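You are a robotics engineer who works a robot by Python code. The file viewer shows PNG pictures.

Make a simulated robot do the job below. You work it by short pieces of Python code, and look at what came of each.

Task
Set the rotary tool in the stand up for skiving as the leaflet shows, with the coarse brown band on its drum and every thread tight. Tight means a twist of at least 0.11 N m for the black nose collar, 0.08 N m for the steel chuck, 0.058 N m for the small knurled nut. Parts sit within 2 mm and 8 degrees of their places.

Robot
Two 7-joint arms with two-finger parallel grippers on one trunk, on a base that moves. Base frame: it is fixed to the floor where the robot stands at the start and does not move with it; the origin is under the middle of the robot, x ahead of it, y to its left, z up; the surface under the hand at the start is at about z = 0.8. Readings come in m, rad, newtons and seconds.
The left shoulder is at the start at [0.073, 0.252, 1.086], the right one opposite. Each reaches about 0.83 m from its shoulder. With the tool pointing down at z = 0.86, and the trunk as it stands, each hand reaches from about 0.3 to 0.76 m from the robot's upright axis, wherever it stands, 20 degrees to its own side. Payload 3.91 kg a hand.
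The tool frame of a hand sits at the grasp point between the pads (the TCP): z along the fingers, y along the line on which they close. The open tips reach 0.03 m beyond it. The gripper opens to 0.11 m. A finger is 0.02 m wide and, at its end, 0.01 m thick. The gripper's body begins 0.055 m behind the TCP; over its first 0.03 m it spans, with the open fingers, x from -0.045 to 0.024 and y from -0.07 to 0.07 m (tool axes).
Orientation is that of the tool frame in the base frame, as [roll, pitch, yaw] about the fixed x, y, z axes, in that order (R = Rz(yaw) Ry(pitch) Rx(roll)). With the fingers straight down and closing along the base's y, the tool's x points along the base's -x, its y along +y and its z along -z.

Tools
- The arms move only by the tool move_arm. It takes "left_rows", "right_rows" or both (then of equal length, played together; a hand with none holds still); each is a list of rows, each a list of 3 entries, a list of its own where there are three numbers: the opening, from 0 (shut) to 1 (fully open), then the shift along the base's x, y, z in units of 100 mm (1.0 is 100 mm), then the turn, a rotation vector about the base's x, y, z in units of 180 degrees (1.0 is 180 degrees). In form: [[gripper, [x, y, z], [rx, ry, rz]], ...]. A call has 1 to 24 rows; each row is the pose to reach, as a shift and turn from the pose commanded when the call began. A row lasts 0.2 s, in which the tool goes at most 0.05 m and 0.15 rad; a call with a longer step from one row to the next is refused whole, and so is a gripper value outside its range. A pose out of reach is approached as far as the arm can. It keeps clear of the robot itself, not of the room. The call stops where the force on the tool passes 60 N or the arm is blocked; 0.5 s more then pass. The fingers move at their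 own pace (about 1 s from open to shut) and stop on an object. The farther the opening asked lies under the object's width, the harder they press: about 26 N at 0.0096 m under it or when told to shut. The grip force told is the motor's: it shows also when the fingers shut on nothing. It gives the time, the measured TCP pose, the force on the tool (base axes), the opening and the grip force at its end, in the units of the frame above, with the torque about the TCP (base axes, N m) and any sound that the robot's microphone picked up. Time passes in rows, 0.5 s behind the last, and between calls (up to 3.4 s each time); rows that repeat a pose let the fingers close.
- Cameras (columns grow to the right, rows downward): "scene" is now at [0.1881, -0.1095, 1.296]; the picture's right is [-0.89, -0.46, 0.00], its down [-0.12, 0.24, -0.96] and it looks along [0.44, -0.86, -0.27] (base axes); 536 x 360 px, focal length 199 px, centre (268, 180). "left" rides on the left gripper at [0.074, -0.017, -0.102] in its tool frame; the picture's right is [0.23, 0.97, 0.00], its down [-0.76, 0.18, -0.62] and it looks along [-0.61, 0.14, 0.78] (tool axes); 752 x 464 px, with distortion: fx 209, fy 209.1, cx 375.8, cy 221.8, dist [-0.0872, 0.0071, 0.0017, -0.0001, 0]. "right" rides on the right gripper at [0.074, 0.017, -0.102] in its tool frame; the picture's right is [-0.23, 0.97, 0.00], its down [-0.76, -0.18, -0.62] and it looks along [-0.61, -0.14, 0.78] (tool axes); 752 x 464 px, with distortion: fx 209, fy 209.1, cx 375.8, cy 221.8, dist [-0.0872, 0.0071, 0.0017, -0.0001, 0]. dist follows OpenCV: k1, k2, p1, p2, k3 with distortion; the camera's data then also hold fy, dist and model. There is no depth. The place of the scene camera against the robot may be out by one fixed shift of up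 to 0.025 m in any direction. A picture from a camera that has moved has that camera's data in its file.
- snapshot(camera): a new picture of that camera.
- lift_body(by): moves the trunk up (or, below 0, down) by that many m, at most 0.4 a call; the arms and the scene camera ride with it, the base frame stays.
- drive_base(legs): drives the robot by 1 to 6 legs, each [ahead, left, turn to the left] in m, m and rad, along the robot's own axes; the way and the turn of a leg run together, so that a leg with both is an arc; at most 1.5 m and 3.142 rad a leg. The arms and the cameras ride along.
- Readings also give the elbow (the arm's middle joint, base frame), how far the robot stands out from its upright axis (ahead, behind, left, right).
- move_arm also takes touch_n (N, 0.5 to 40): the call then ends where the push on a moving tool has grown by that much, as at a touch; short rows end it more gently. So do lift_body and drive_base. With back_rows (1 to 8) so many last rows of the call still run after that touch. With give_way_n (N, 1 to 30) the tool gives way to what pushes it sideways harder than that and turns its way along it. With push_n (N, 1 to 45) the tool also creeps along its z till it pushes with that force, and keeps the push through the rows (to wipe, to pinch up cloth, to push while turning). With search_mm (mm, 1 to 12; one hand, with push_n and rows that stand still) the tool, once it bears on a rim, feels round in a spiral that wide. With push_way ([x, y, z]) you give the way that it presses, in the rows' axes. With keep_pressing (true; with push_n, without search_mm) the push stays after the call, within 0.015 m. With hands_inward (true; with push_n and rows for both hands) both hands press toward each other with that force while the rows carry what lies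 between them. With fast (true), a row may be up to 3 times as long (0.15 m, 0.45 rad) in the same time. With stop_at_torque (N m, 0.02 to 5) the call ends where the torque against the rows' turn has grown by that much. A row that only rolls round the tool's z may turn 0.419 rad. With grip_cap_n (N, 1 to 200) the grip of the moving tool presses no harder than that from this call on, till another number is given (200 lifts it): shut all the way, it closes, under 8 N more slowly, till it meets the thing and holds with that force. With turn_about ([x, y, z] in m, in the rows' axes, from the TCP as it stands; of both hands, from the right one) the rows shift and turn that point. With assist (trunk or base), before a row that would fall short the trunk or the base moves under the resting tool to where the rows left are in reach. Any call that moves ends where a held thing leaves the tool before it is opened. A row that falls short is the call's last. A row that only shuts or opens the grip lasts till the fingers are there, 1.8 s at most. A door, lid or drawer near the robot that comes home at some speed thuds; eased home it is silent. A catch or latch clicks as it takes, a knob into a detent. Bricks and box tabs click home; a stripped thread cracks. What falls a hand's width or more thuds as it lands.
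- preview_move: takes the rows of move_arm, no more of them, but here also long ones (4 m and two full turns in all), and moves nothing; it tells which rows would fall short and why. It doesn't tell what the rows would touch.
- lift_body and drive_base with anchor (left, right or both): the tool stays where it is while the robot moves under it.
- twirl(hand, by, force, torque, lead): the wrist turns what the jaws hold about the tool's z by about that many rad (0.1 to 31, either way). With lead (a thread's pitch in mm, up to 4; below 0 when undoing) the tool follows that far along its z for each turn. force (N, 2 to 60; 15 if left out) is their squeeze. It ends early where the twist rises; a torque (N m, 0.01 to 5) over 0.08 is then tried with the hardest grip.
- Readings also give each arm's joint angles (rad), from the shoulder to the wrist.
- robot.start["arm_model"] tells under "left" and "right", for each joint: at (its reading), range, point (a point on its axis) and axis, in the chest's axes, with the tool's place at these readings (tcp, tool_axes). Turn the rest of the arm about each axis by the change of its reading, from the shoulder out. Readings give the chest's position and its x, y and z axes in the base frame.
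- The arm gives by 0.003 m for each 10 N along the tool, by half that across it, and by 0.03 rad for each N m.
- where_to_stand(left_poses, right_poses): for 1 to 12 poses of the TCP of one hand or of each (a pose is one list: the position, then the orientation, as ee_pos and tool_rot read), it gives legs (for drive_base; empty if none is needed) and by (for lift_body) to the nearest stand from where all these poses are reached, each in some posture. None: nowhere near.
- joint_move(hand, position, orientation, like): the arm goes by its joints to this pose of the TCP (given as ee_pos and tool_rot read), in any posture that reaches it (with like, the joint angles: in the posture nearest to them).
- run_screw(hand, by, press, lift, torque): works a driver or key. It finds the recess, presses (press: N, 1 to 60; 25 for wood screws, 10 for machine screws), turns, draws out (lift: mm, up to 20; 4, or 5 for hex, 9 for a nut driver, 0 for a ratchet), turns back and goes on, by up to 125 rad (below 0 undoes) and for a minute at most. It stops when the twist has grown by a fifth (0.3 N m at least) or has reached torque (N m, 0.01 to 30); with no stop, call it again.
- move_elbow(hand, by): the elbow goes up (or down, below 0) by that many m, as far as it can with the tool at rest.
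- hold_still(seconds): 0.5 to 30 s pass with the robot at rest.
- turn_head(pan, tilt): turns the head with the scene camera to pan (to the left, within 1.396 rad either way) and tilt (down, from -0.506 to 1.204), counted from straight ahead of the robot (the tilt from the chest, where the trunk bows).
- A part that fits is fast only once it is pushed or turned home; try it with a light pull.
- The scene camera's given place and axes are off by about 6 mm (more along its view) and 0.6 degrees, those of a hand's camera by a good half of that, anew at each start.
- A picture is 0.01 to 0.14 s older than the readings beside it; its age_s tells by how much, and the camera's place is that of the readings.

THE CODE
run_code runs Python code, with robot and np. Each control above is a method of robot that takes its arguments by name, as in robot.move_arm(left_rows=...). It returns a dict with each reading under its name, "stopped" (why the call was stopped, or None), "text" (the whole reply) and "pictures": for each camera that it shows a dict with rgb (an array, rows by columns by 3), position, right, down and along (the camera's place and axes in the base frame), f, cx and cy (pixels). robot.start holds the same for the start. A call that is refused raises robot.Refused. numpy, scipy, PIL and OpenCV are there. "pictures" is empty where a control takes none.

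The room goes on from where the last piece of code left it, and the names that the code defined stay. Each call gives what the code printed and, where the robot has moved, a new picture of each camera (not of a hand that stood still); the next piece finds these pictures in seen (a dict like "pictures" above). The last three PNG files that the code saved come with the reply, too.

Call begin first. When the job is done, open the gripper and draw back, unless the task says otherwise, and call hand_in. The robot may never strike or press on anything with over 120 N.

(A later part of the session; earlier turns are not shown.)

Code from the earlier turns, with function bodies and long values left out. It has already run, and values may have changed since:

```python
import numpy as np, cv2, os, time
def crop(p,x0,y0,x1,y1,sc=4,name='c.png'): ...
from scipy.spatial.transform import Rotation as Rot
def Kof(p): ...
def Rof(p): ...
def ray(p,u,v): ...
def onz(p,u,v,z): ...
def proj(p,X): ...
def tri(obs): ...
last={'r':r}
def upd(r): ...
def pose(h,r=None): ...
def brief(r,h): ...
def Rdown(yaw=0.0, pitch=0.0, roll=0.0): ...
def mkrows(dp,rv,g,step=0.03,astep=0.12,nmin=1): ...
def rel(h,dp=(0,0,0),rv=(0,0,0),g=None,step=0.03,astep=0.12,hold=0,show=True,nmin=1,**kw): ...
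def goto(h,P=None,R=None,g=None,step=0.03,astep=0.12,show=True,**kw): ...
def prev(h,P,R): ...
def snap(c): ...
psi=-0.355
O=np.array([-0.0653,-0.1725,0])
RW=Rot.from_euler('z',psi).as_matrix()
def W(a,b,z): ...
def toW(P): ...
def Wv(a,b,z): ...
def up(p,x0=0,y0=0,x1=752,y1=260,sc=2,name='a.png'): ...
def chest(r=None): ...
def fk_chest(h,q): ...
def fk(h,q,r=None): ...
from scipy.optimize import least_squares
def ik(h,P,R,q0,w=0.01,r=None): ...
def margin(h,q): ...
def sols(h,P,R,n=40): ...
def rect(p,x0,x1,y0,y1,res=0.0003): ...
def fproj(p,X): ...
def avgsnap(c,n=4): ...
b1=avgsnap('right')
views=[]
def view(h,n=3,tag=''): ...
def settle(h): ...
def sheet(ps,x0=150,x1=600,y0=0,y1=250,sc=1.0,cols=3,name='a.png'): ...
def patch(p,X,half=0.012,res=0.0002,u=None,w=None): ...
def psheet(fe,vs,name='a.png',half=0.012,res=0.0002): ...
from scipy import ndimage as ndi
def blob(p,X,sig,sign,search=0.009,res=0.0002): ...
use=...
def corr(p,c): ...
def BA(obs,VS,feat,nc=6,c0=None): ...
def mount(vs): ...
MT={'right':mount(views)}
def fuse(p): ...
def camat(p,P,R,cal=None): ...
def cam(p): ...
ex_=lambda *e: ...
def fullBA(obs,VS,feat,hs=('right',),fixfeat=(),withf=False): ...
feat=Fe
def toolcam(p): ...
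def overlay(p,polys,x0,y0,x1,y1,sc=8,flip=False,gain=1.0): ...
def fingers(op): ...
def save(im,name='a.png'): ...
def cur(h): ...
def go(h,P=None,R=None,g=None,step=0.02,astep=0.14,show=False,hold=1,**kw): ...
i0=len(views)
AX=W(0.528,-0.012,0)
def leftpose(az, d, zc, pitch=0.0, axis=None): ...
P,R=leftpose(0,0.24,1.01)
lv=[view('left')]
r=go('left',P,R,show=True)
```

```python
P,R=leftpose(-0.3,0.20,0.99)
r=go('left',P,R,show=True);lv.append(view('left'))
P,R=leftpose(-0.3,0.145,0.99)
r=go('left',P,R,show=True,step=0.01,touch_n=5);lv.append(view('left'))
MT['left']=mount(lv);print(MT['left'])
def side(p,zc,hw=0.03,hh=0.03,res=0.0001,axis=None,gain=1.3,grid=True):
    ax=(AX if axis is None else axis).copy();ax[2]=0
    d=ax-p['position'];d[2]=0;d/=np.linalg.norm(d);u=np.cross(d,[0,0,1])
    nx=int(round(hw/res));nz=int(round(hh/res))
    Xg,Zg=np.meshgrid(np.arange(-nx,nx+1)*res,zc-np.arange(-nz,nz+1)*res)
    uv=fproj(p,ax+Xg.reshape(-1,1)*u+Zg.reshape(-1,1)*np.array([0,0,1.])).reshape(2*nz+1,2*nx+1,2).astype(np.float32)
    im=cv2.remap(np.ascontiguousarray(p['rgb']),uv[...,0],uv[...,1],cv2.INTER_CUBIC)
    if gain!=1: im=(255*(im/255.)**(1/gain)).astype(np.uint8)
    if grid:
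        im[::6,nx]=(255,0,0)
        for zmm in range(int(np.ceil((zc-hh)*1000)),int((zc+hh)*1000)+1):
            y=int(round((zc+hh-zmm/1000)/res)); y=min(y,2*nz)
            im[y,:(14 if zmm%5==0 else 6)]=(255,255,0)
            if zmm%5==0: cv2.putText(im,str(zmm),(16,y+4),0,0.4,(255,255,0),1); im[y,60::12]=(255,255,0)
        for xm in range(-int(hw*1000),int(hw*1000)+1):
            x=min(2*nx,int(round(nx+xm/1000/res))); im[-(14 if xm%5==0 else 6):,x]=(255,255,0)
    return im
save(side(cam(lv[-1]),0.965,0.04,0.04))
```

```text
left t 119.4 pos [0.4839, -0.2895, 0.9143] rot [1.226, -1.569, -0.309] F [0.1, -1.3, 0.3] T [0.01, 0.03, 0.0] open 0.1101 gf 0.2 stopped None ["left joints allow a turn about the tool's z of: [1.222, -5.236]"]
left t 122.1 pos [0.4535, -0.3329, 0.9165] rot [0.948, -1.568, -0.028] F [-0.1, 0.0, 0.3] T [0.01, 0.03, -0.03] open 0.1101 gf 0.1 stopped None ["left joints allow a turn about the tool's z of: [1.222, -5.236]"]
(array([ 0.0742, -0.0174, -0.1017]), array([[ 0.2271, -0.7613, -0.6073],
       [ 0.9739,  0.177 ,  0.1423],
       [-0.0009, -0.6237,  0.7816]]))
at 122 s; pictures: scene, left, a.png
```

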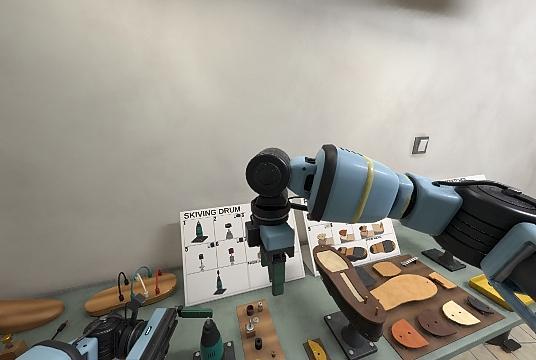

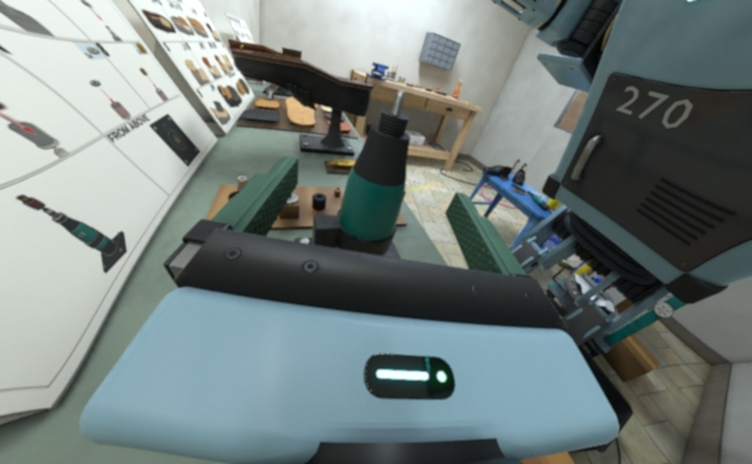

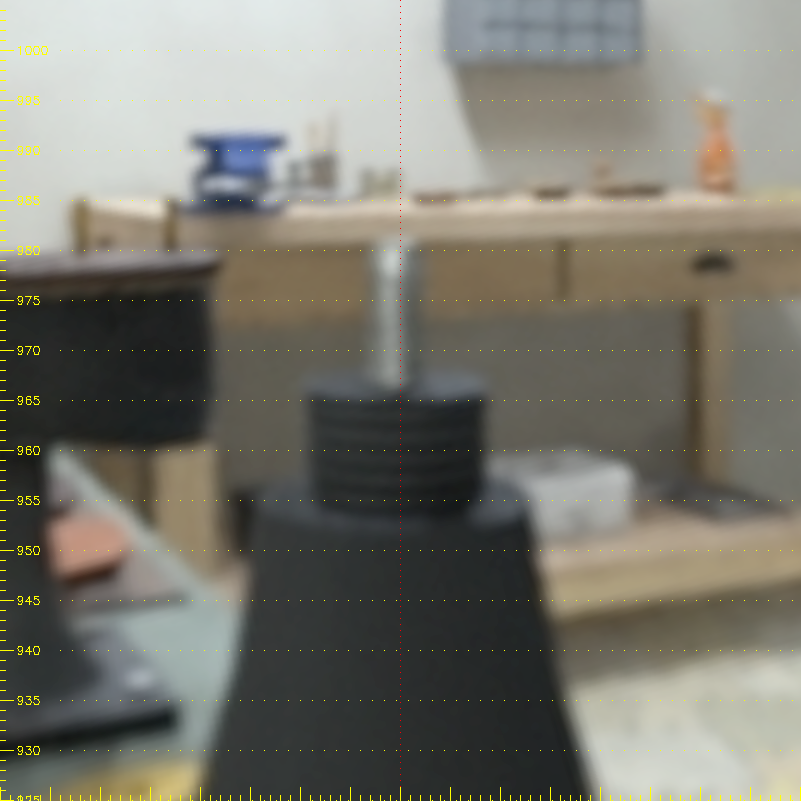

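```python
ov=views[i0:i0+5]
# refine each view's pose from the bolts and other marks
def refine(p,names,search=0.004,thr=0.5,verbose=False):
    P,R=fuse(p); q=camat(p,P,R); ob=[]
    for k in names:
        uv0=fproj(q,feat[k])[0]
        if not(8<uv0[0]<744 and 8<uv0[1]<262-0.16*(uv0[0]-230)): continue
        uv,st=blob(q,feat[k],use[k][1],use[k][2],search=search)
        if np.linalg.norm(uv-uv0)<3 and st>4: ob.append((k,uv))
    def res(d):
        q=camat(p,P+d[:3],Rot.from_rotvec(d[3:]).as_matrix()@R)
        return np.r_[((fproj(q,np.array([feat[k] for k,_ in ob]))-np.array([uv for _,uv in ob]))/0.12).ravel(),d/np.r_[[0.0005]*3,[0.001]*3]]
    if not ob: return q,ob
    o=least_squares(res,np.zeros(6),loss='soft_l1',x_scale=0.001)
    if verbose: print([k for k,_ in ob],(o.fun[:-6]*0.12).round(2),o.x)
    return camat(p,P+o.x[:3],Rot.from_rotvec(o.x[3:]).as_matrix()@R),ob
nm=[['bFR','bFL','bBL','nut','drum','yel'],['bFL','bBL','bBR','bFR','nut','drum'],['bFR','bFL','bBL','nut','drum','yel'],['bFR','bFL','bBR','bBL','nut'],['bBR','bBL','bFR','nut','drum','washer','yel']]
ovr=[refine(p,n,verbose=True) for p,n in zip(ov,nm)]
save(np.hstack([side(q,0.965,0.015,0.04,gain=1.6) for q,_ in ovr]))
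```

```text
['bFR', 'bFL', 'bBL', 'nut', 'drum', 'yel'] [-0.05  0.03  0.11 -0.   -0.07 -0.14 -0.07 -0.01  0.07 -0.03  0.03  0.08] [-0.0003  0.0002 -0.0004  0.0002  0.0005  0.0012]
['bFL', 'bBL', 'bBR', 'bFR', 'nut', 'drum'] [ 0.02 -0.62 -0.17 -0.04 -0.1   0.11  0.12  0.12  0.09  0.11 -0.03 -0.08] [-0.0008  0.0002 -0.      0.0001  0.0005  0.0002]
['bFR', 'bFL', 'bBL', 'nut', 'drum', 'yel'] [-0.06  0.05  0.04 -0.01 -0.02 -0.03 -0.01 -0.04  0.22  0.14 -0.11 -0.08] [-0.0003 -0.      0.0004 -0.0003  0.0006 -0.0005]
['bFR', 'bFL', 'bBR', 'bBL', 'nut'] [-0.07 -0.02 -0.04  0.16  0.18 -0.05  0.17  0.12 -0.1  -0.09] [0.     0.0001 0.0003 0.0002 0.     0.0004]
['bBR', 'bBL', 'bFR', 'nut', 'drum', 'washer', 'yel'] [-0.04  0.2  -0.01 -0.02  0.09 -0.01  0.05  0.   -0.02 -0.07 -0.05 -0.05 -0.01  0.07] [-0.0001  0.0005  0.0001  0.0003  0.0002  0.0003]
at 122 s; pictures: a.png
```

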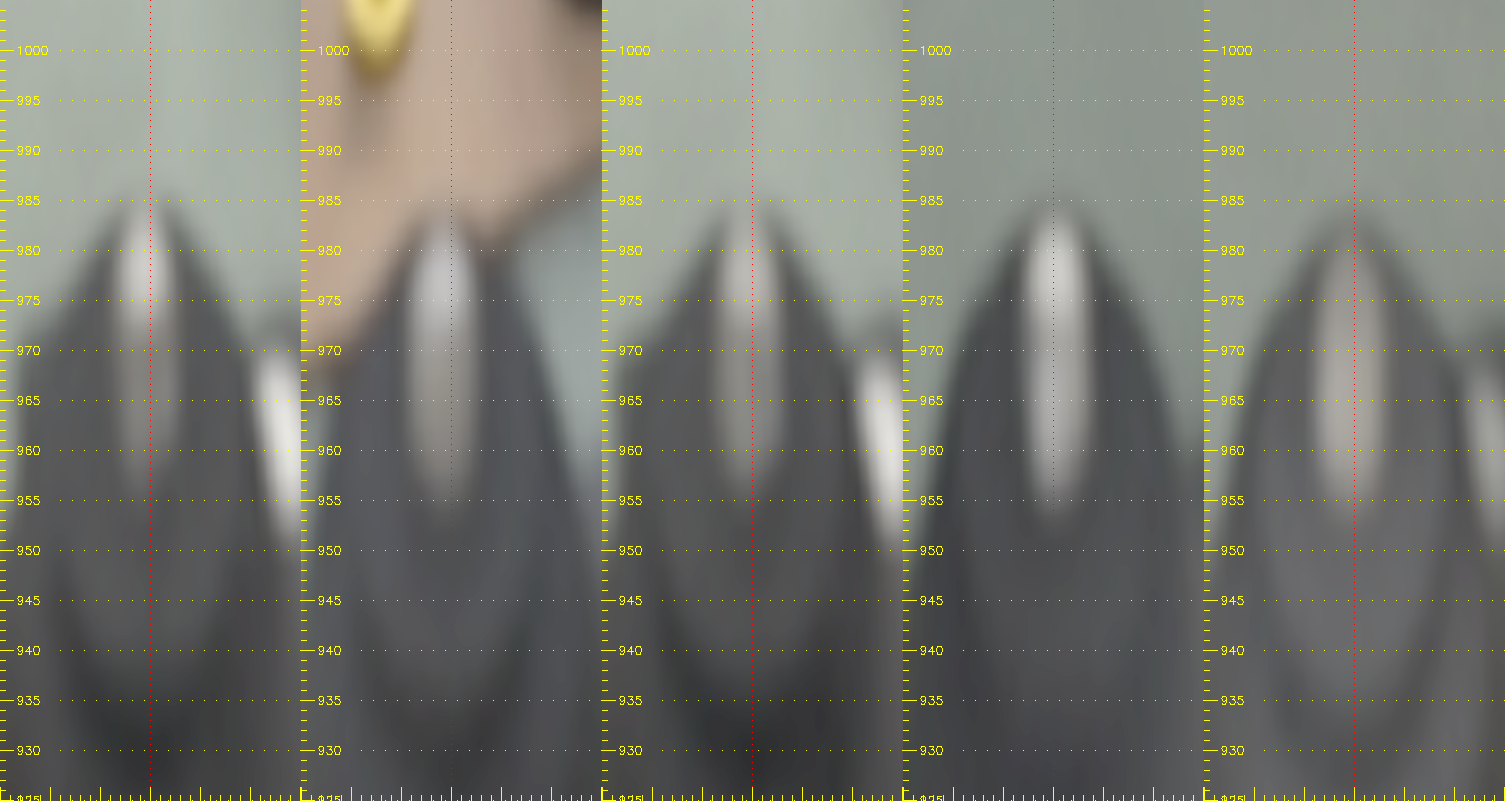

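```python
AX=W(0.5287,-0.012,0)
a_,b_=cam(views[4]),cam(ov[4])
print('peg1',toW(tri([(a_,626,151),(b_,704,146)])[0]),'peg2',toW(tri([(a_,617,180),(b_,688,173)])[0]))
for uv in [(549,148),(570,60),(590,0),(590,182)]: print(toW(onz(a_,*uv,0.93)),toW(onz(a_,*uv,0.97)))
def ortho(p,z,a0,a1,b0,b1,res=0.0002,gain=1.2):
    A,B=np.meshgrid(np.arange(a0,a1,res),np.arange(b1,b0,-res))
    Pts=O+np.c_[A.ravel(),B.ravel(),np.full(A.size,z)]@RW.T
    uv=fproj(p,Pts).reshape(*A.shape,2).astype(np.float32)
    im=cv2.remap(np.ascontiguousarray(p['rgb']),uv[...,0],uv[...,1],cv2.INTER_CUBIC)
    im=(255*(im/255.)**(1/gain)).astype(np.uint8)
    for a in np.arange(np.ceil(a0*100),a1*100)/100:
        x=int(round((a-a0)/res)); 
        if x<im.shape[1]: im[::10,x]=(255,0,0); cv2.putText(im,'%d'%round(a*100),(x,10),0,0.35,(255,255,255),1)
    for b in np.arange(np.ceil(b0*100),b1*100)/100:
        y=int(round((b1-b)/res))
        if y<im.shape[0]: im[y,::10]=(255,0,0); cv2.putText(im,'%d'%round(b*100),(0,y),0,0.35,(255,255,255),1)
    return im
save(np.vstack([ortho(cam(views[i]),0.815,0.42,0.70,-0.19,-0.08) for i in (7,8)]))
```

```text
peg1 [ 0.484  -0.3687  0.9694] peg2 [ 0.45   -0.3741  0.9688]
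[ 0.4814 -0.3132  0.93  ] [ 0.5019 -0.2815  0.97  ]
[ 0.5658 -0.3175  0.93  ] [ 0.5706 -0.285   0.97  ]
[ 0.6103 -0.328   0.93  ] [ 0.6068 -0.2935  0.97  ]
[ 0.4246 -0.383   0.93  ] [ 0.4556 -0.3382  0.97  ]
at 122 s; pictures: a.png
```

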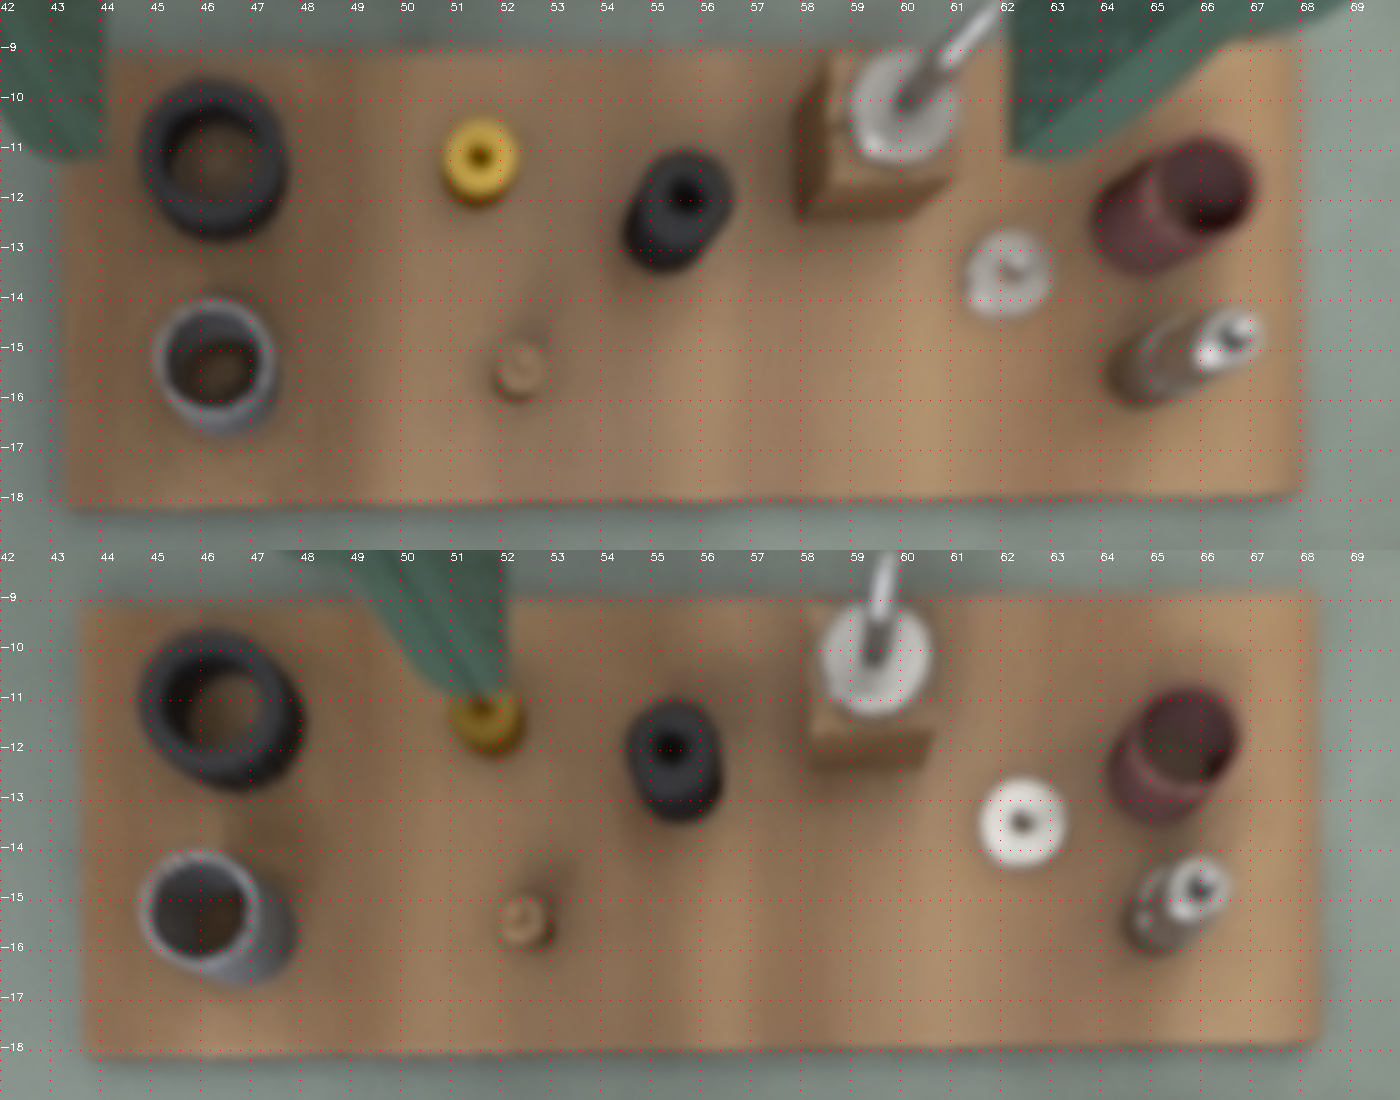

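```python
def armclear(h='right',r=None):
    r=r or last['r']; pts=toW(fk(h,r[h+'_joint angles'])[2])
    seg=np.linspace(pts[3],pts[5],30); sh=np.linspace([0.43,-0.37,0.94],[0.71,-0.35,0.96],30)
    d=np.linalg.norm(seg[:,None]-sh[None],axis=2).min()
    print('q',r[h+'_joint angles'],'elbow',pts[3],'forearm axis to shoe axis',round(d,3))
r=go('right',W(0.55,-0.17,1.05),Rdown(psi,0.3),g=0.0,show=True);armclear()
r=go('right',W(0.62,-0.17,0.96),Rdown(psi,0.85),show=True);armclear()
r=go('right',W(0.63,-0.17,0.895),Rdown(psi,0.85),show=True,step=0.01,touch_n=4);armclear()
c1=view('right',5);up(c1,250,0,560,200,4)
```

```text
right t 125.0 pos [0.3924, -0.5233, 1.0503] rot [3.14, 0.307, 2.781] F [-0.8, 0.7, -0.4] T [0.0, -0.01, -0.03] open 0.0 gf 20.3 stopped None ["right joints allow a turn about the tool's z of: [1.92, -4.014]"]
q [2.1, 0.654, -1.571, 1.754, 1.412, -1.491, 1.112] elbow [ 0.3283 -0.4301  1.2098] forearm axis to shoe axis 0.282
right t 126.7 pos [0.4567, -0.5474, 0.9611] rot [3.139, 0.847, 2.785] F [-0.1, -0.2, 0.0] T [0.01, -0.03, -0.02] open 0.0 gf 20.3 stopped None ["right joints allow a turn about the tool's z of: [2.967, -5.061]"]
q [1.887, 0.665, -1.716, 1.799, 0.606, -1.138, 1.424] elbow [ 0.3277 -0.4332  1.1445] forearm axis to shoe axis 0.19
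right t 129.7 pos [0.4676, -0.5494, 0.8939] rot [3.137, 0.844, 2.783] F [-0.1, 0.0, 0.0] T [0.03, -0.03, 0.02] open 0.0 gf 20.3 stopped None ["right joints allow a turn about the tool's z of: [2.967, -5.061]"]
q [1.775, 0.609, -1.765, 1.672, 0.483, -1.037, 1.485] elbow [ 0.3322 -0.4179  1.1119] forearm axis to shoe axis 0.148
at 130 s; pictures: scene, right, left, a.png
```

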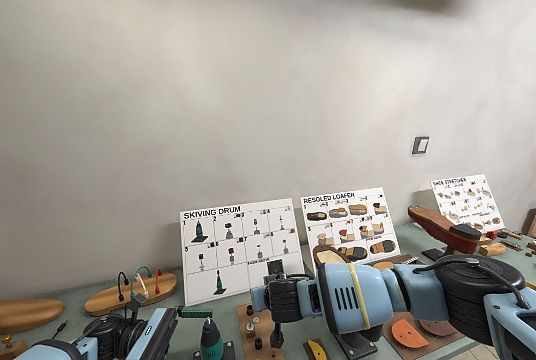

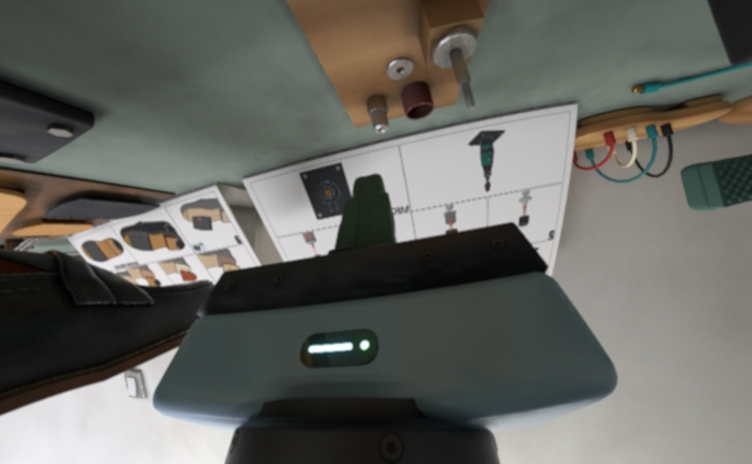

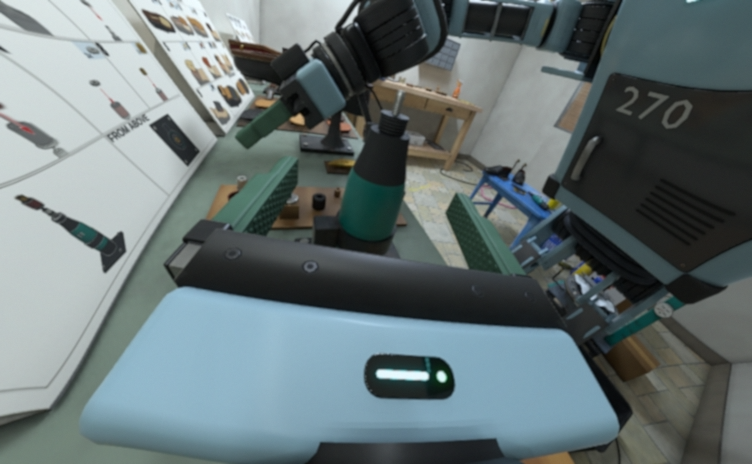

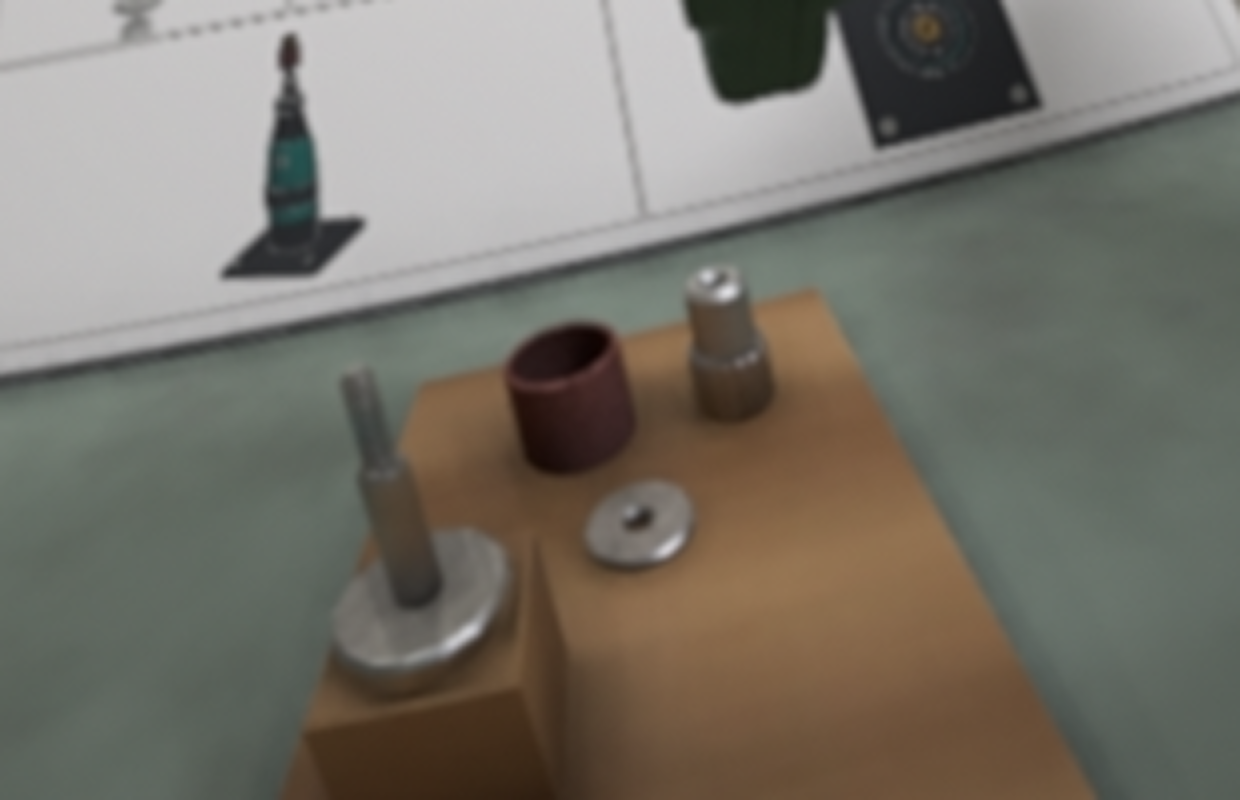

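```python
r=go('right',W(0.55,-0.17,0.90),Rdown(psi,0.85),show=True,step=0.01,touch_n=4);armclear()
c2=view('right',5);up(c2,250,0,560,200,4,'a.png')
r=go('right',W(0.49,-0.17,0.91),Rdown(psi,0.6),show=True,step=0.01,touch_n=4);armclear()
c3=view('right',5);up(c3,250,0,560,200,4,'b.png')
```

```text
right t 133.5 pos [0.3943, -0.5227, 0.8989] rot [3.141, 0.856, 2.788] F [-0.9, 0.3, 0.6] T [-0.03, -0.03, -0.04] open 0.0 gf 20.5 stopped None ["right joints allow a turn about the tool's z of: [2.967, -5.236]"]
q [1.754, 0.723, -1.777, 2.0, 0.377, -1.232, 1.604] elbow [ 0.31   -0.4502  1.1085] forearm axis to shoe axis 0.158
right t 136.6 pos [0.3353, -0.5028, 0.9109] rot [-3.137, 0.602, 2.785] F [0.6, -0.8, -0.5] T [0.02, 0.01, 0.0] open 0.0 gf 20.3 stopped None ["right joints allow a turn about the tool's z of: [2.967, -5.061]"]
q [1.826, 0.766, -1.759, 2.14, 0.712, -1.333, 1.541] elbow [ 0.3056 -0.46    1.1316] forearm axis to shoe axis 0.19
at 137 s; pictures: scene, right, left, a.png, b.png
```

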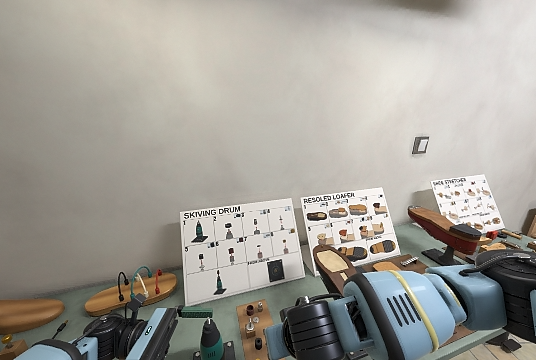

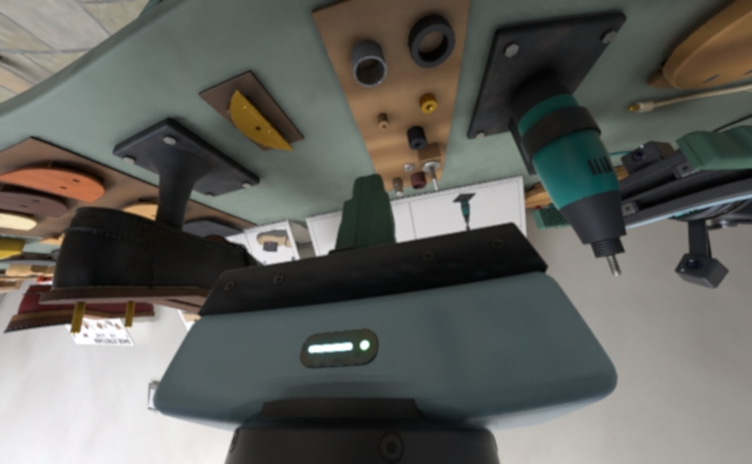

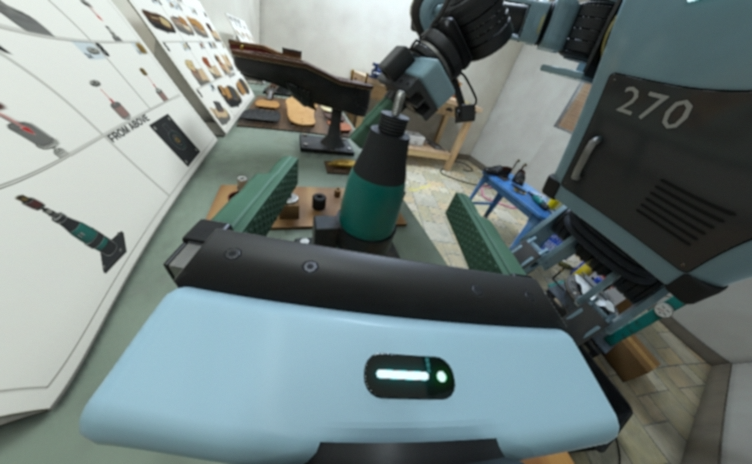

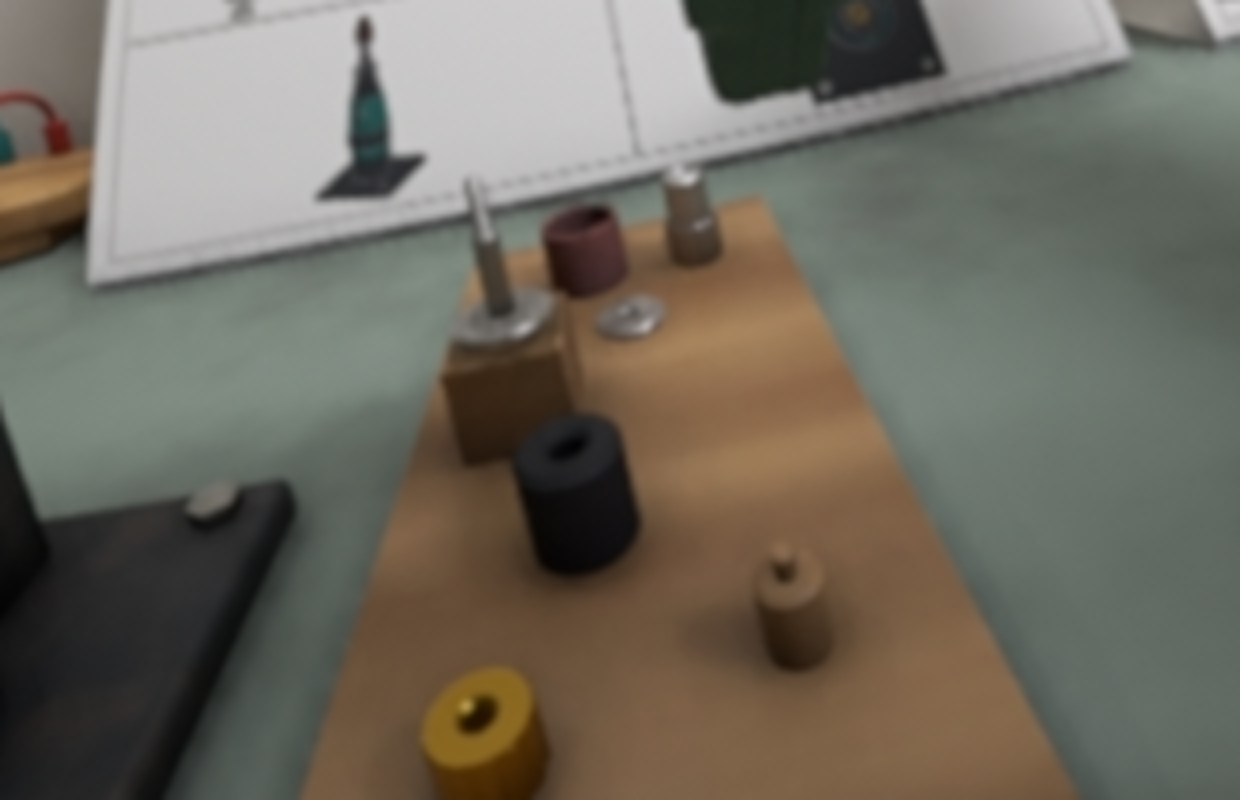

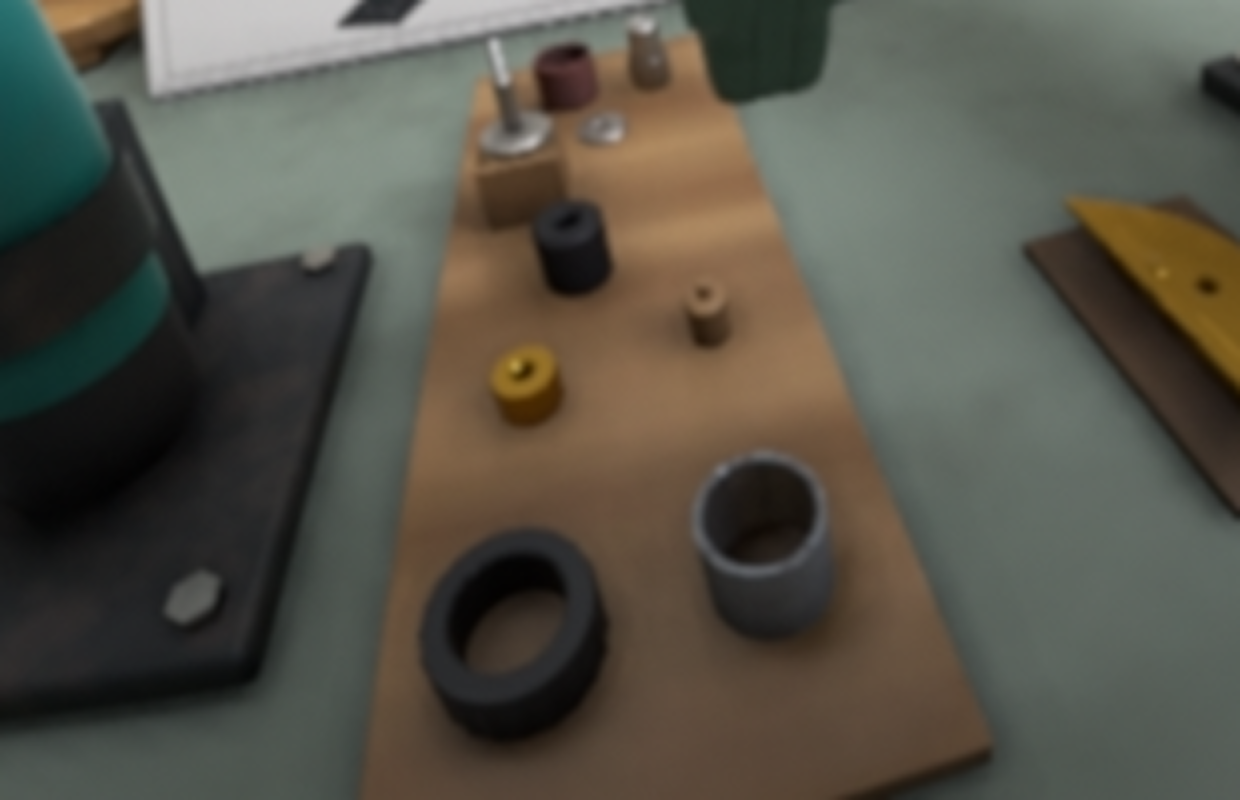

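```python
def circ(C,r,n=48,ax=np.array([0,0,1.]),t0=0,t1=2*np.pi):
    u=np.cross(ax,[0.3,1,0.01]);u/=np.linalg.norm(u);w=np.cross(ax,u);t=np.linspace(t0,t1,n+1)
    return np.array(C)+r*(np.cos(t)[:,None]*u+np.sin(t)[:,None]*w)
def cylpolys(C,r,z0,z1,ri=None,campos=None):
    C=np.array(C,float); out=[circ([C[0],C[1],z1],r)]
    if ri: out.append(circ([C[0],C[1],z1],ri))
    d=campos[:2]-C[:2];D=np.linalg.norm(d);th=np.arctan2(d[1],d[0]);al=np.arccos(min(1,r/D))
    t=np.linspace(th-al,th+al,25); arc=np.c_[C[0]+r*np.cos(t),C[1]+r*np.sin(t),np.full(25,z0)]
    out.append(np.vstack([np.r_[arc[0,:2],z1],arc,np.r_[arc[-1,:2],z1]]))
    return out
def contour(C,r,z0,z1,ri,campos,parts='tsbi',n=10):
    # sample points on a cylinder's visible outline; returns points and tangents
    d=campos[:2]-C[:2];D=np.linalg.norm(d);th=np.arctan2(d[1],d[0]);al=np.arccos(min(1,r/D));P=[];T=[]
    def arc(rr,z,t): P.append(np.c_[C[0]+rr*np.cos(t),C[1]+rr*np.sin(t),np.full(len(t),z)]);T.append(np.c_[-np.sin(t),np.cos(t),0*t])
    if 't' in parts: arc(r,z1,np.linspace(th+al+0.1,th+2*np.pi-al-0.1,n))
    if 'n' in parts: arc(r,z1,np.linspace(th-al+0.3,th+al-0.3,n))
    if 'b' in parts: arc(r,z0,np.linspace(th-al+0.1,th+al-0.1,n))
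    if 'i' in parts and ri: arc(ri,z1,np.linspace(0,2*np.pi,n+4,endpoint=False))
    if 's' in parts:
        for t in(th-al,th+al):
            zs=np.linspace(z0,z1,6)[1:-1];P.append(np.c_[np.full(4,C[0]+r*np.cos(t)),np.full(4,C[1]+r*np.sin(t)),zs]);T.append(np.tile([0,0,1.],(4,1)))
    return np.vstack(P),np.vstack(T)
def edges(p,P,T,rad=2.0):
    uv=fproj(p,P);t=fproj(p,P+1e-4*T)-uv;t/=np.linalg.norm(t,axis=1)[:,None]+1e-12;n=np.c_[-t[:,1],t[:,0]]
    s=np.arange(-rad-1,rad+1.01,0.1);im=p['rgb'].astype(np.float32)
    prof=0
    for o in(-0.7,0,0.7):
        g=(uv[:,None]+s[None,:,None]*n[:,None]+o*t[:,None]).astype(np.float32); prof=prof+cv2.remap(im,g[...,0],g[...,1],cv2.INTER_CUBIC)/3
    gr=np.linalg.norm(ndi.gaussian_filter1d(prof,4,axis=1,order=1),axis=2)*10; gr[:,:10]=0;gr[:,-10:]=0
    j=gr.argmax(1);ok=(j>10)&(j<len(s)-11)&(uv[:,1]>3)
    return uv+s[j][:,None]*n,n,ok*np.minimum(gr.max(1)/12,1)
def fitcyl(qs,x,free,parts='tsb',rads=(3,2,1.5),verbose=True):
    x=np.array(x,float)  # a,b,r,z0,z1,ri
    def pts(q,x): return contour(W(x[0],x[1],0),x[2],x[3],x[4],x[5],q['position'],parts)
    for rad in rads:
        E=[edges(q,*pts(q,x),rad) for q in qs]
        def res(y):
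            xx=x.copy();xx[free]=y
            return np.concatenate([((fproj(q,pts(q,xx)[0])-e)*n).sum(1)*w for q,(e,n,w) in zip(qs,E)])
        o=least_squares(res,x[free],loss='cauchy',f_scale=0.3,x_scale=0.001);x[free]=o.x
    if verbose: print(x,'med res',np.median(np.abs(o.fun)).round(2))
    return x
allf=['nut','drum','bFR','bBR','washer','yel']
Q7=refine(views[7],['nut','drum','bFR','bBR'])[0];Q8=refine(views[8],['drum','washer','bBR'])[0];Q9=refine(views[9],['nut','bFR','yel'])[0];Q10=refine(views[10],['nut','drum','bFR','bBR','yel'])[0]
Qb=refine(b1 | {'P':np.array([0.4485,-0.5107,0.9601]),'R':Rot.from_euler('xyz',[-3.141,0.009,2.784]).as_matrix()},['nut','drum','washer','bBR','yel'])[0]
QC1=refine(c1,['washer'])[0];QC2=refine(c2,['nut','drum','washer','bBR'])[0];QC3=refine(c3,['nut','drum','bFR','bBR','yel'],verbose=True)[0]
Q0=refine(views[0],allf)[0];Q5=refine(views[5],['nut','drum','bFR','bBR','yel'])[0];Q3=refine(views[3],allf)[0]
PT={}
PT['collar']=fitcyl([Q7,Q8,Q9,Q10,QC3,Q0,Q5],[0.4635,-0.111,0.0145,0.806,0.817,0.009],[0,1,2,3,4])
PT['grey']=fitcyl([Q7,Q8,Q9,Q10,QC3,Q0,Q5],[0.4635,-0.153,0.011,0.806,0.824,0.009],[0,1,2,3,4])
PT['drum']=fitcyl([Q7,Q8,Q10,QC2,Q0,Q5,Qb],[0.5557,-0.1233,0.009,0.806,0.824,0.003],[0,1,2,3,4])
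PT['nut']=fitcyl([Q7,Q9,Q10,QC3,Q0,Q5,Qb],[0.5168,-0.1115,0.007,0.806,0.816,0.002],[0,1,2,3,4])
PT['band']=fitcyl([Q7,Q8,Q10,QC1,QC2,Q3,Qb],[0.6545,-0.122,0.011,0.806,0.824,0.009],[0,1,2,3,4])
PT['washer']=fitcyl([Q8,QC1,QC2,Q3,Qb],[0.6263,-0.1321,0.0085,0.806,0.808,0.002],[0,1,2,3,4],'tb')
```

```text
['nut', 'drum', 'bFR', 'bBR', 'yel'] [ 0.42  0.25  0.33  0.01 -0.6  -0.09  0.01 -0.06 -0.07  0.02] [ 0.0001  0.0004  0.0004 -0.0016  0.0001  0.0018]
[ 0.4635 -0.1109  0.0148  0.8076  0.8164  0.009 ] med res 0.12
[ 0.4651 -0.1545  0.009   0.8021  0.8248  0.009 ] med res 0.2
[ 0.5557 -0.1228  0.0092  0.8074  0.8233  0.003 ] med res 0.1
[ 0.5169 -0.1114  0.0068  0.8151  0.8159  0.002 ] med res 0.11
[ 0.6547 -0.1212  0.0109  0.8063  0.8224  0.009 ] med res 0.22
[ 0.6264 -0.1319  0.0084  0.8073  0.8084  0.002 ] med res 0.13
at 137 s; pictures: none, as the robot has not moved
```

```python
r=go('right',W(0.50,-0.17,1.0),Rdown(psi,0.3),show=True)
r=go('right',W(0.575,-0.158,1.0),Rdown(psi+1.57),show=True);armclear()
r=go('right',W(0.575,-0.158,0.90),Rdown(psi+1.57),show=True);armclear()
r=go('right',W(0.575,-0.158,0.846),Rdown(psi+1.57),show=True,step=0.01,touch_n=3);armclear()
def still(h,sec=1.0):
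    r=upd(robot.hold_still(seconds=sec));return np.array(r[h+'_wrist_force']),np.array(r[h+'_torque'])
print(still('right'),toW(cur('right')[0]))
```

```text
right t 138.0 pos [0.3457, -0.5032, 0.9995] rot [3.136, 0.296, 2.789] F [-0.4, -0.2, -0.6] T [-0.01, -0.04, 0.01] open 0.0 gf 20.3 stopped None ["right joints allow a turn about the tool's z of: [1.745, -4.189]"]
right t 140.9 pos [0.4189, -0.522, 0.9992] rot [3.14, 0.006, -1.924] F [1.0, -0.4, 0.5] T [-0.01, 0.02, -0.04] open 0.0 gf 20.7 stopped None ["right joints allow a turn about the tool's z of: [3.665, -2.269]"]
q [2.025, 0.476, -1.606, 1.354, 1.623, -1.569, -0.696] elbow [ 0.3587 -0.377   1.1883] forearm axis to shoe axis 0.253
right t 142.5 pos [0.42, -0.5198, 0.8999] rot [-3.138, -0.001, -1.924] F [0.8, -1.4, -0.4] T [-0.02, -0.01, -0.01] open 0.0 gf 20.1 stopped None ["right joints allow a turn about the tool's z of: [3.665, -2.269]"]
q [1.866, 0.454, -1.663, 1.323, 1.51, -1.408, -0.691] elbow [ 0.3585 -0.3709  1.1399] forearm axis to shoe axis 0.195
right t 145.3 pos [0.418, -0.5217, 0.8452] rot [-3.138, 0.0, -1.934] F [-1.1, 0.3, -0.1] T [0.01, 0.0, 0.01] open 0.0 gf 20.4 stopped None ["right joints allow a turn about the tool's z of: [3.665, -2.269]"]
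q [1.785, 0.433, -1.703, 1.264, 1.47, -1.319, -0.707] elbow [ 0.3569 -0.3638  1.1118] forearm axis to shoe axis 0.163
(array([-0.7,  0.5,  0.5]), array([ 0.  , -0.03,  0.02])) [ 0.5746 -0.1593  0.846 ]
at 146 s; pictures: scene, right, left
```

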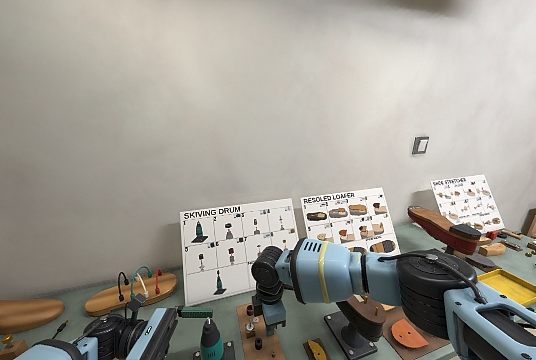

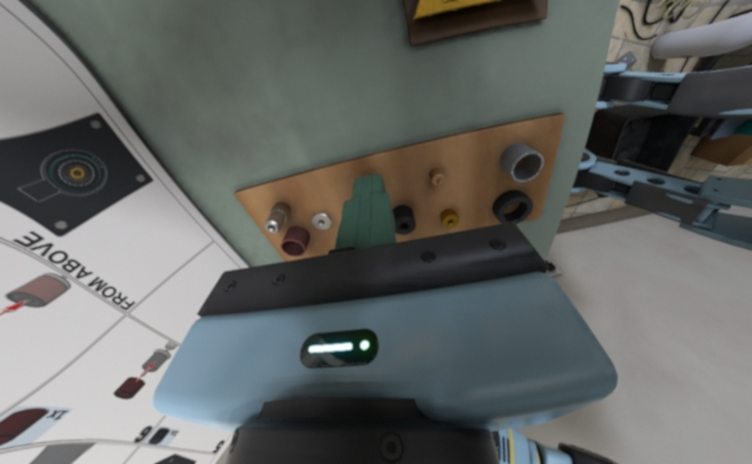

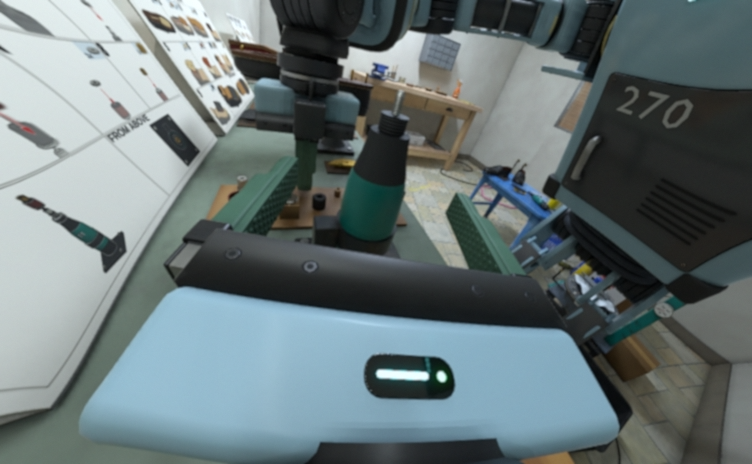

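```python
def Fz(r,h='right'): return np.array(r[h+'_wrist_force'])
r=rel('right',(0,0,-0.005),hold=4,show=False,touch_n=3);print(r['stopped'],Fz(r),toW(cur('right')[0]))
for i in range(9):
    r=rel('right',(0,0,-0.001),hold=5,show=False);f=Fz(r);print(f,toW(cur('right')[0]),toW(fk('right',r['right_joint angles'])[0]))
    if f[2]>5: break
print(r['text'])
```

```text
None [ 0.2 -0.5  0.1] [ 0.5743 -0.1593  0.8408]
[ 0.8 -0.1 -0.7] [ 0.5747 -0.1593  0.84  ] [ 0.5751 -0.1587  0.8384]
[-0.7  0.5 -0.1] [ 0.5735 -0.1595  0.84  ] [ 0.5742 -0.158   0.8385]
[0.4 0.  0.9] [ 0.5745 -0.1587  0.8379] [ 0.5746 -0.1586  0.8363]
[ 0.8 -0.1 -0.1] [ 0.5745 -0.1587  0.8379] [ 0.5746 -0.1586  0.8363]
[-0.3  0.1 -0.3] [ 0.5745 -0.1589  0.837 ] [ 0.5747 -0.1577  0.8357]
[ 0.1  0.5 -0.3] [ 0.5735 -0.1587  0.836 ] [ 0.5742 -0.1584  0.8347]
[-0.4 -1.   2.7] [ 0.5736 -0.1587  0.8359] [ 0.5746 -0.159   0.8348]
[ 0.4 -1.   4.4] [ 0.5736 -0.1587  0.8359] [ 0.5742 -0.1597  0.8338]
[-1.2 -0.2  6.3] [ 0.5736 -0.1587  0.8359] [ 0.5741 -0.1587  0.8339]
t: 159.2
left_ee_pos: [0.4531, -0.3328, 0.9166]
left_tool_rot: [1.005, -1.568, -0.087]
left_wrist_force: [-1.0, -1.0, 0.2]
left_mean force: [-0.11, -0.03, 0.26]
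left_torque: [0.02, 0.01, 0.01]
left_opening: 0.1101
left_gripper_force: 0.0
left_joint angles: [1.445, 0.325, -1.354, 0.836, -0.333, 1.361, -1.876]
left_elbow: [0.3632, 0.0207, 1.0176]
right_ee_pos: [0.4176, -0.521, 0.8359]
right_tool_rot: [-3.138, 0.0, -1.934]
right_wrist_force: [-1.2, -0.2, 6.3]
right_mean force: [-0.96, -0.91, 6.39]
right_torque: [-0.02, 0.07, 0.01]
right_opening: 0.0
right_gripper_force: 20.2
right_joint angles: [1.768, 0.426, -1.705, 1.25, 1.459, -1.307, -0.71]
right_elbow: [0.1443, -0.6372, 1.1101]
right joints allow a turn about the tool's z of: [3.665, -2.269]
trunk travel left (down, up): [-0.434, 0.08]
robot x, y, heading: [-0.0653, -0.1725, -0.355]
stands out: [0.658, 0.28, 0.403, 0.435]
chest position: [-0.0377, -0.182, 1.1811]
chest axes: [[0.8647, -0.32, -0.3871], [0.347, 0.9379, 0.0], [0.3631, -0.1343, 0.922]]
head pan, tilt: [-0.302, 0.298]
at 159 s; pictures: scene, right, left
```

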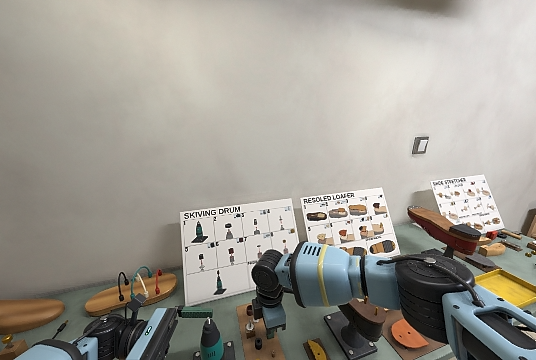

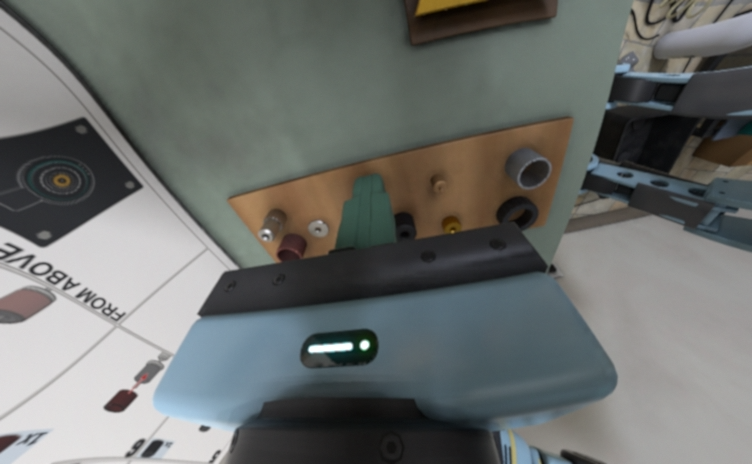

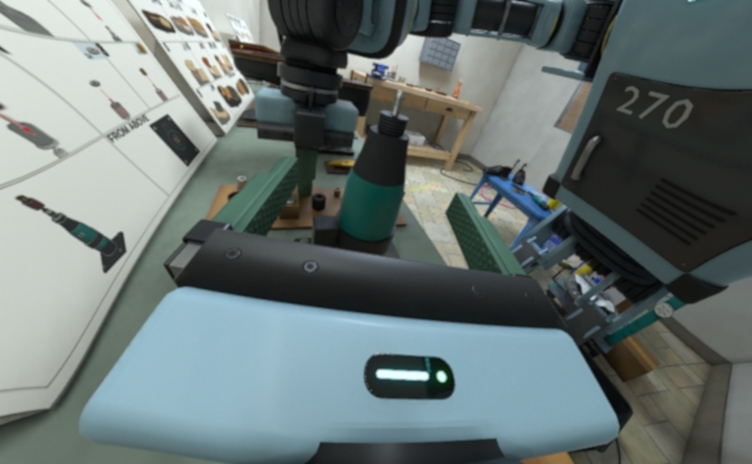

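```python
ZB=0.8058
def MF(r,h='right'): return np.array(r.get(h+'_mean force',r[h+'_wrist_force']))
def offset(q,C):
    # horizontal vector from the tool's axis to the point C
    P,R=q['Pf'],q['Rf']; t=(C[2]-P[2])/R[2,2]; return C-(P+t*R[:,2])
def locate(x,parts='tsb',n=3,name='a.png',rads=(3,2,1.5),h='right',sc=10,half=40):
    q=cam(view(h,n)); y=fitcyl([q],x,[0,1],parts,rads)
    d=offset(q,W(y[0],y[1],y[4]))
    c_=fproj(q,W(y[0],y[1],y[4]))[0].astype(int)
    P,R=q['Pf'],q['Rf']; axl=[P+R[:,2]*t for t in np.linspace(0,(y[4]-P[2])/R[2,2],5)]
    if name: save(overlay(q,cylpolys(W(y[0],y[1],0),y[2],y[3],y[4],y[5],q['position'])+[(axl,(0,255,0))],c_[0]-half,max(0,c_[1]-half),c_[0]+half,c_[1]+half,sc,gain=1.5),name)
    print('TCP',toW(P),'tilt',R[:2,2],'offset mm (bench)',(d@RW*1000).round(2))
    return d,q,y
r=rel('right',(0,0,0.02),show=False)
r=go('right',W(0.56,-0.158,0.92),Rdown(psi+1.57))
PT['collar'][3]=ZB
r=go('right',W(0.4635,-0.125,0.92),Rdown(psi+1.57),g=0.42,show=True);armclear()
r=go('right',W(0.4635,-0.111,0.86),Rdown(psi+1.57),show=True,step=0.01,touch_n=3);armclear()
d,q,y=locate(PT['collar'])
```

```text
right t 162.9 pos [0.3262, -0.4519, 0.9194] rot [3.139, 0.001, -1.927] F [0.9, -0.4, -0.3] T [-0.01, 0.0, -0.01] open 0.0461 gf 0.1 stopped None ["right joints allow a turn about the tool's z of: [3.316, -2.618]"]
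q [1.897, 0.574, -1.679, 1.826, 1.478, -1.443, -0.309] elbow [ 0.3428 -0.4068  1.1512] forearm axis to shoe axis 0.211
right t 165.7 pos [0.3326, -0.438, 0.8606] rot [3.137, 0.0, -1.927] F [-0.7, 1.1, 0.4] T [0.04, -0.01, -0.03] open 0.0461 gf 0.0 stopped None ["right joints allow a turn about the tool's z of: [3.316, -2.618]"]
q [1.813, 0.506, -1.74, 1.745, 1.393, -1.356, -0.3] elbow [ 0.3488 -0.3876  1.1205] forearm axis to shoe axis 0.178
[ 0.4638 -0.1108  0.0148  0.8058  0.8164  0.009 ] med res 0.18
TCP [ 0.465  -0.1106  0.8604] tilt [-0.0032  0.0018] offset mm (bench) [-1.06 -0.3   0.  ]
at 166 s; pictures: scene, right, left, a.png
```

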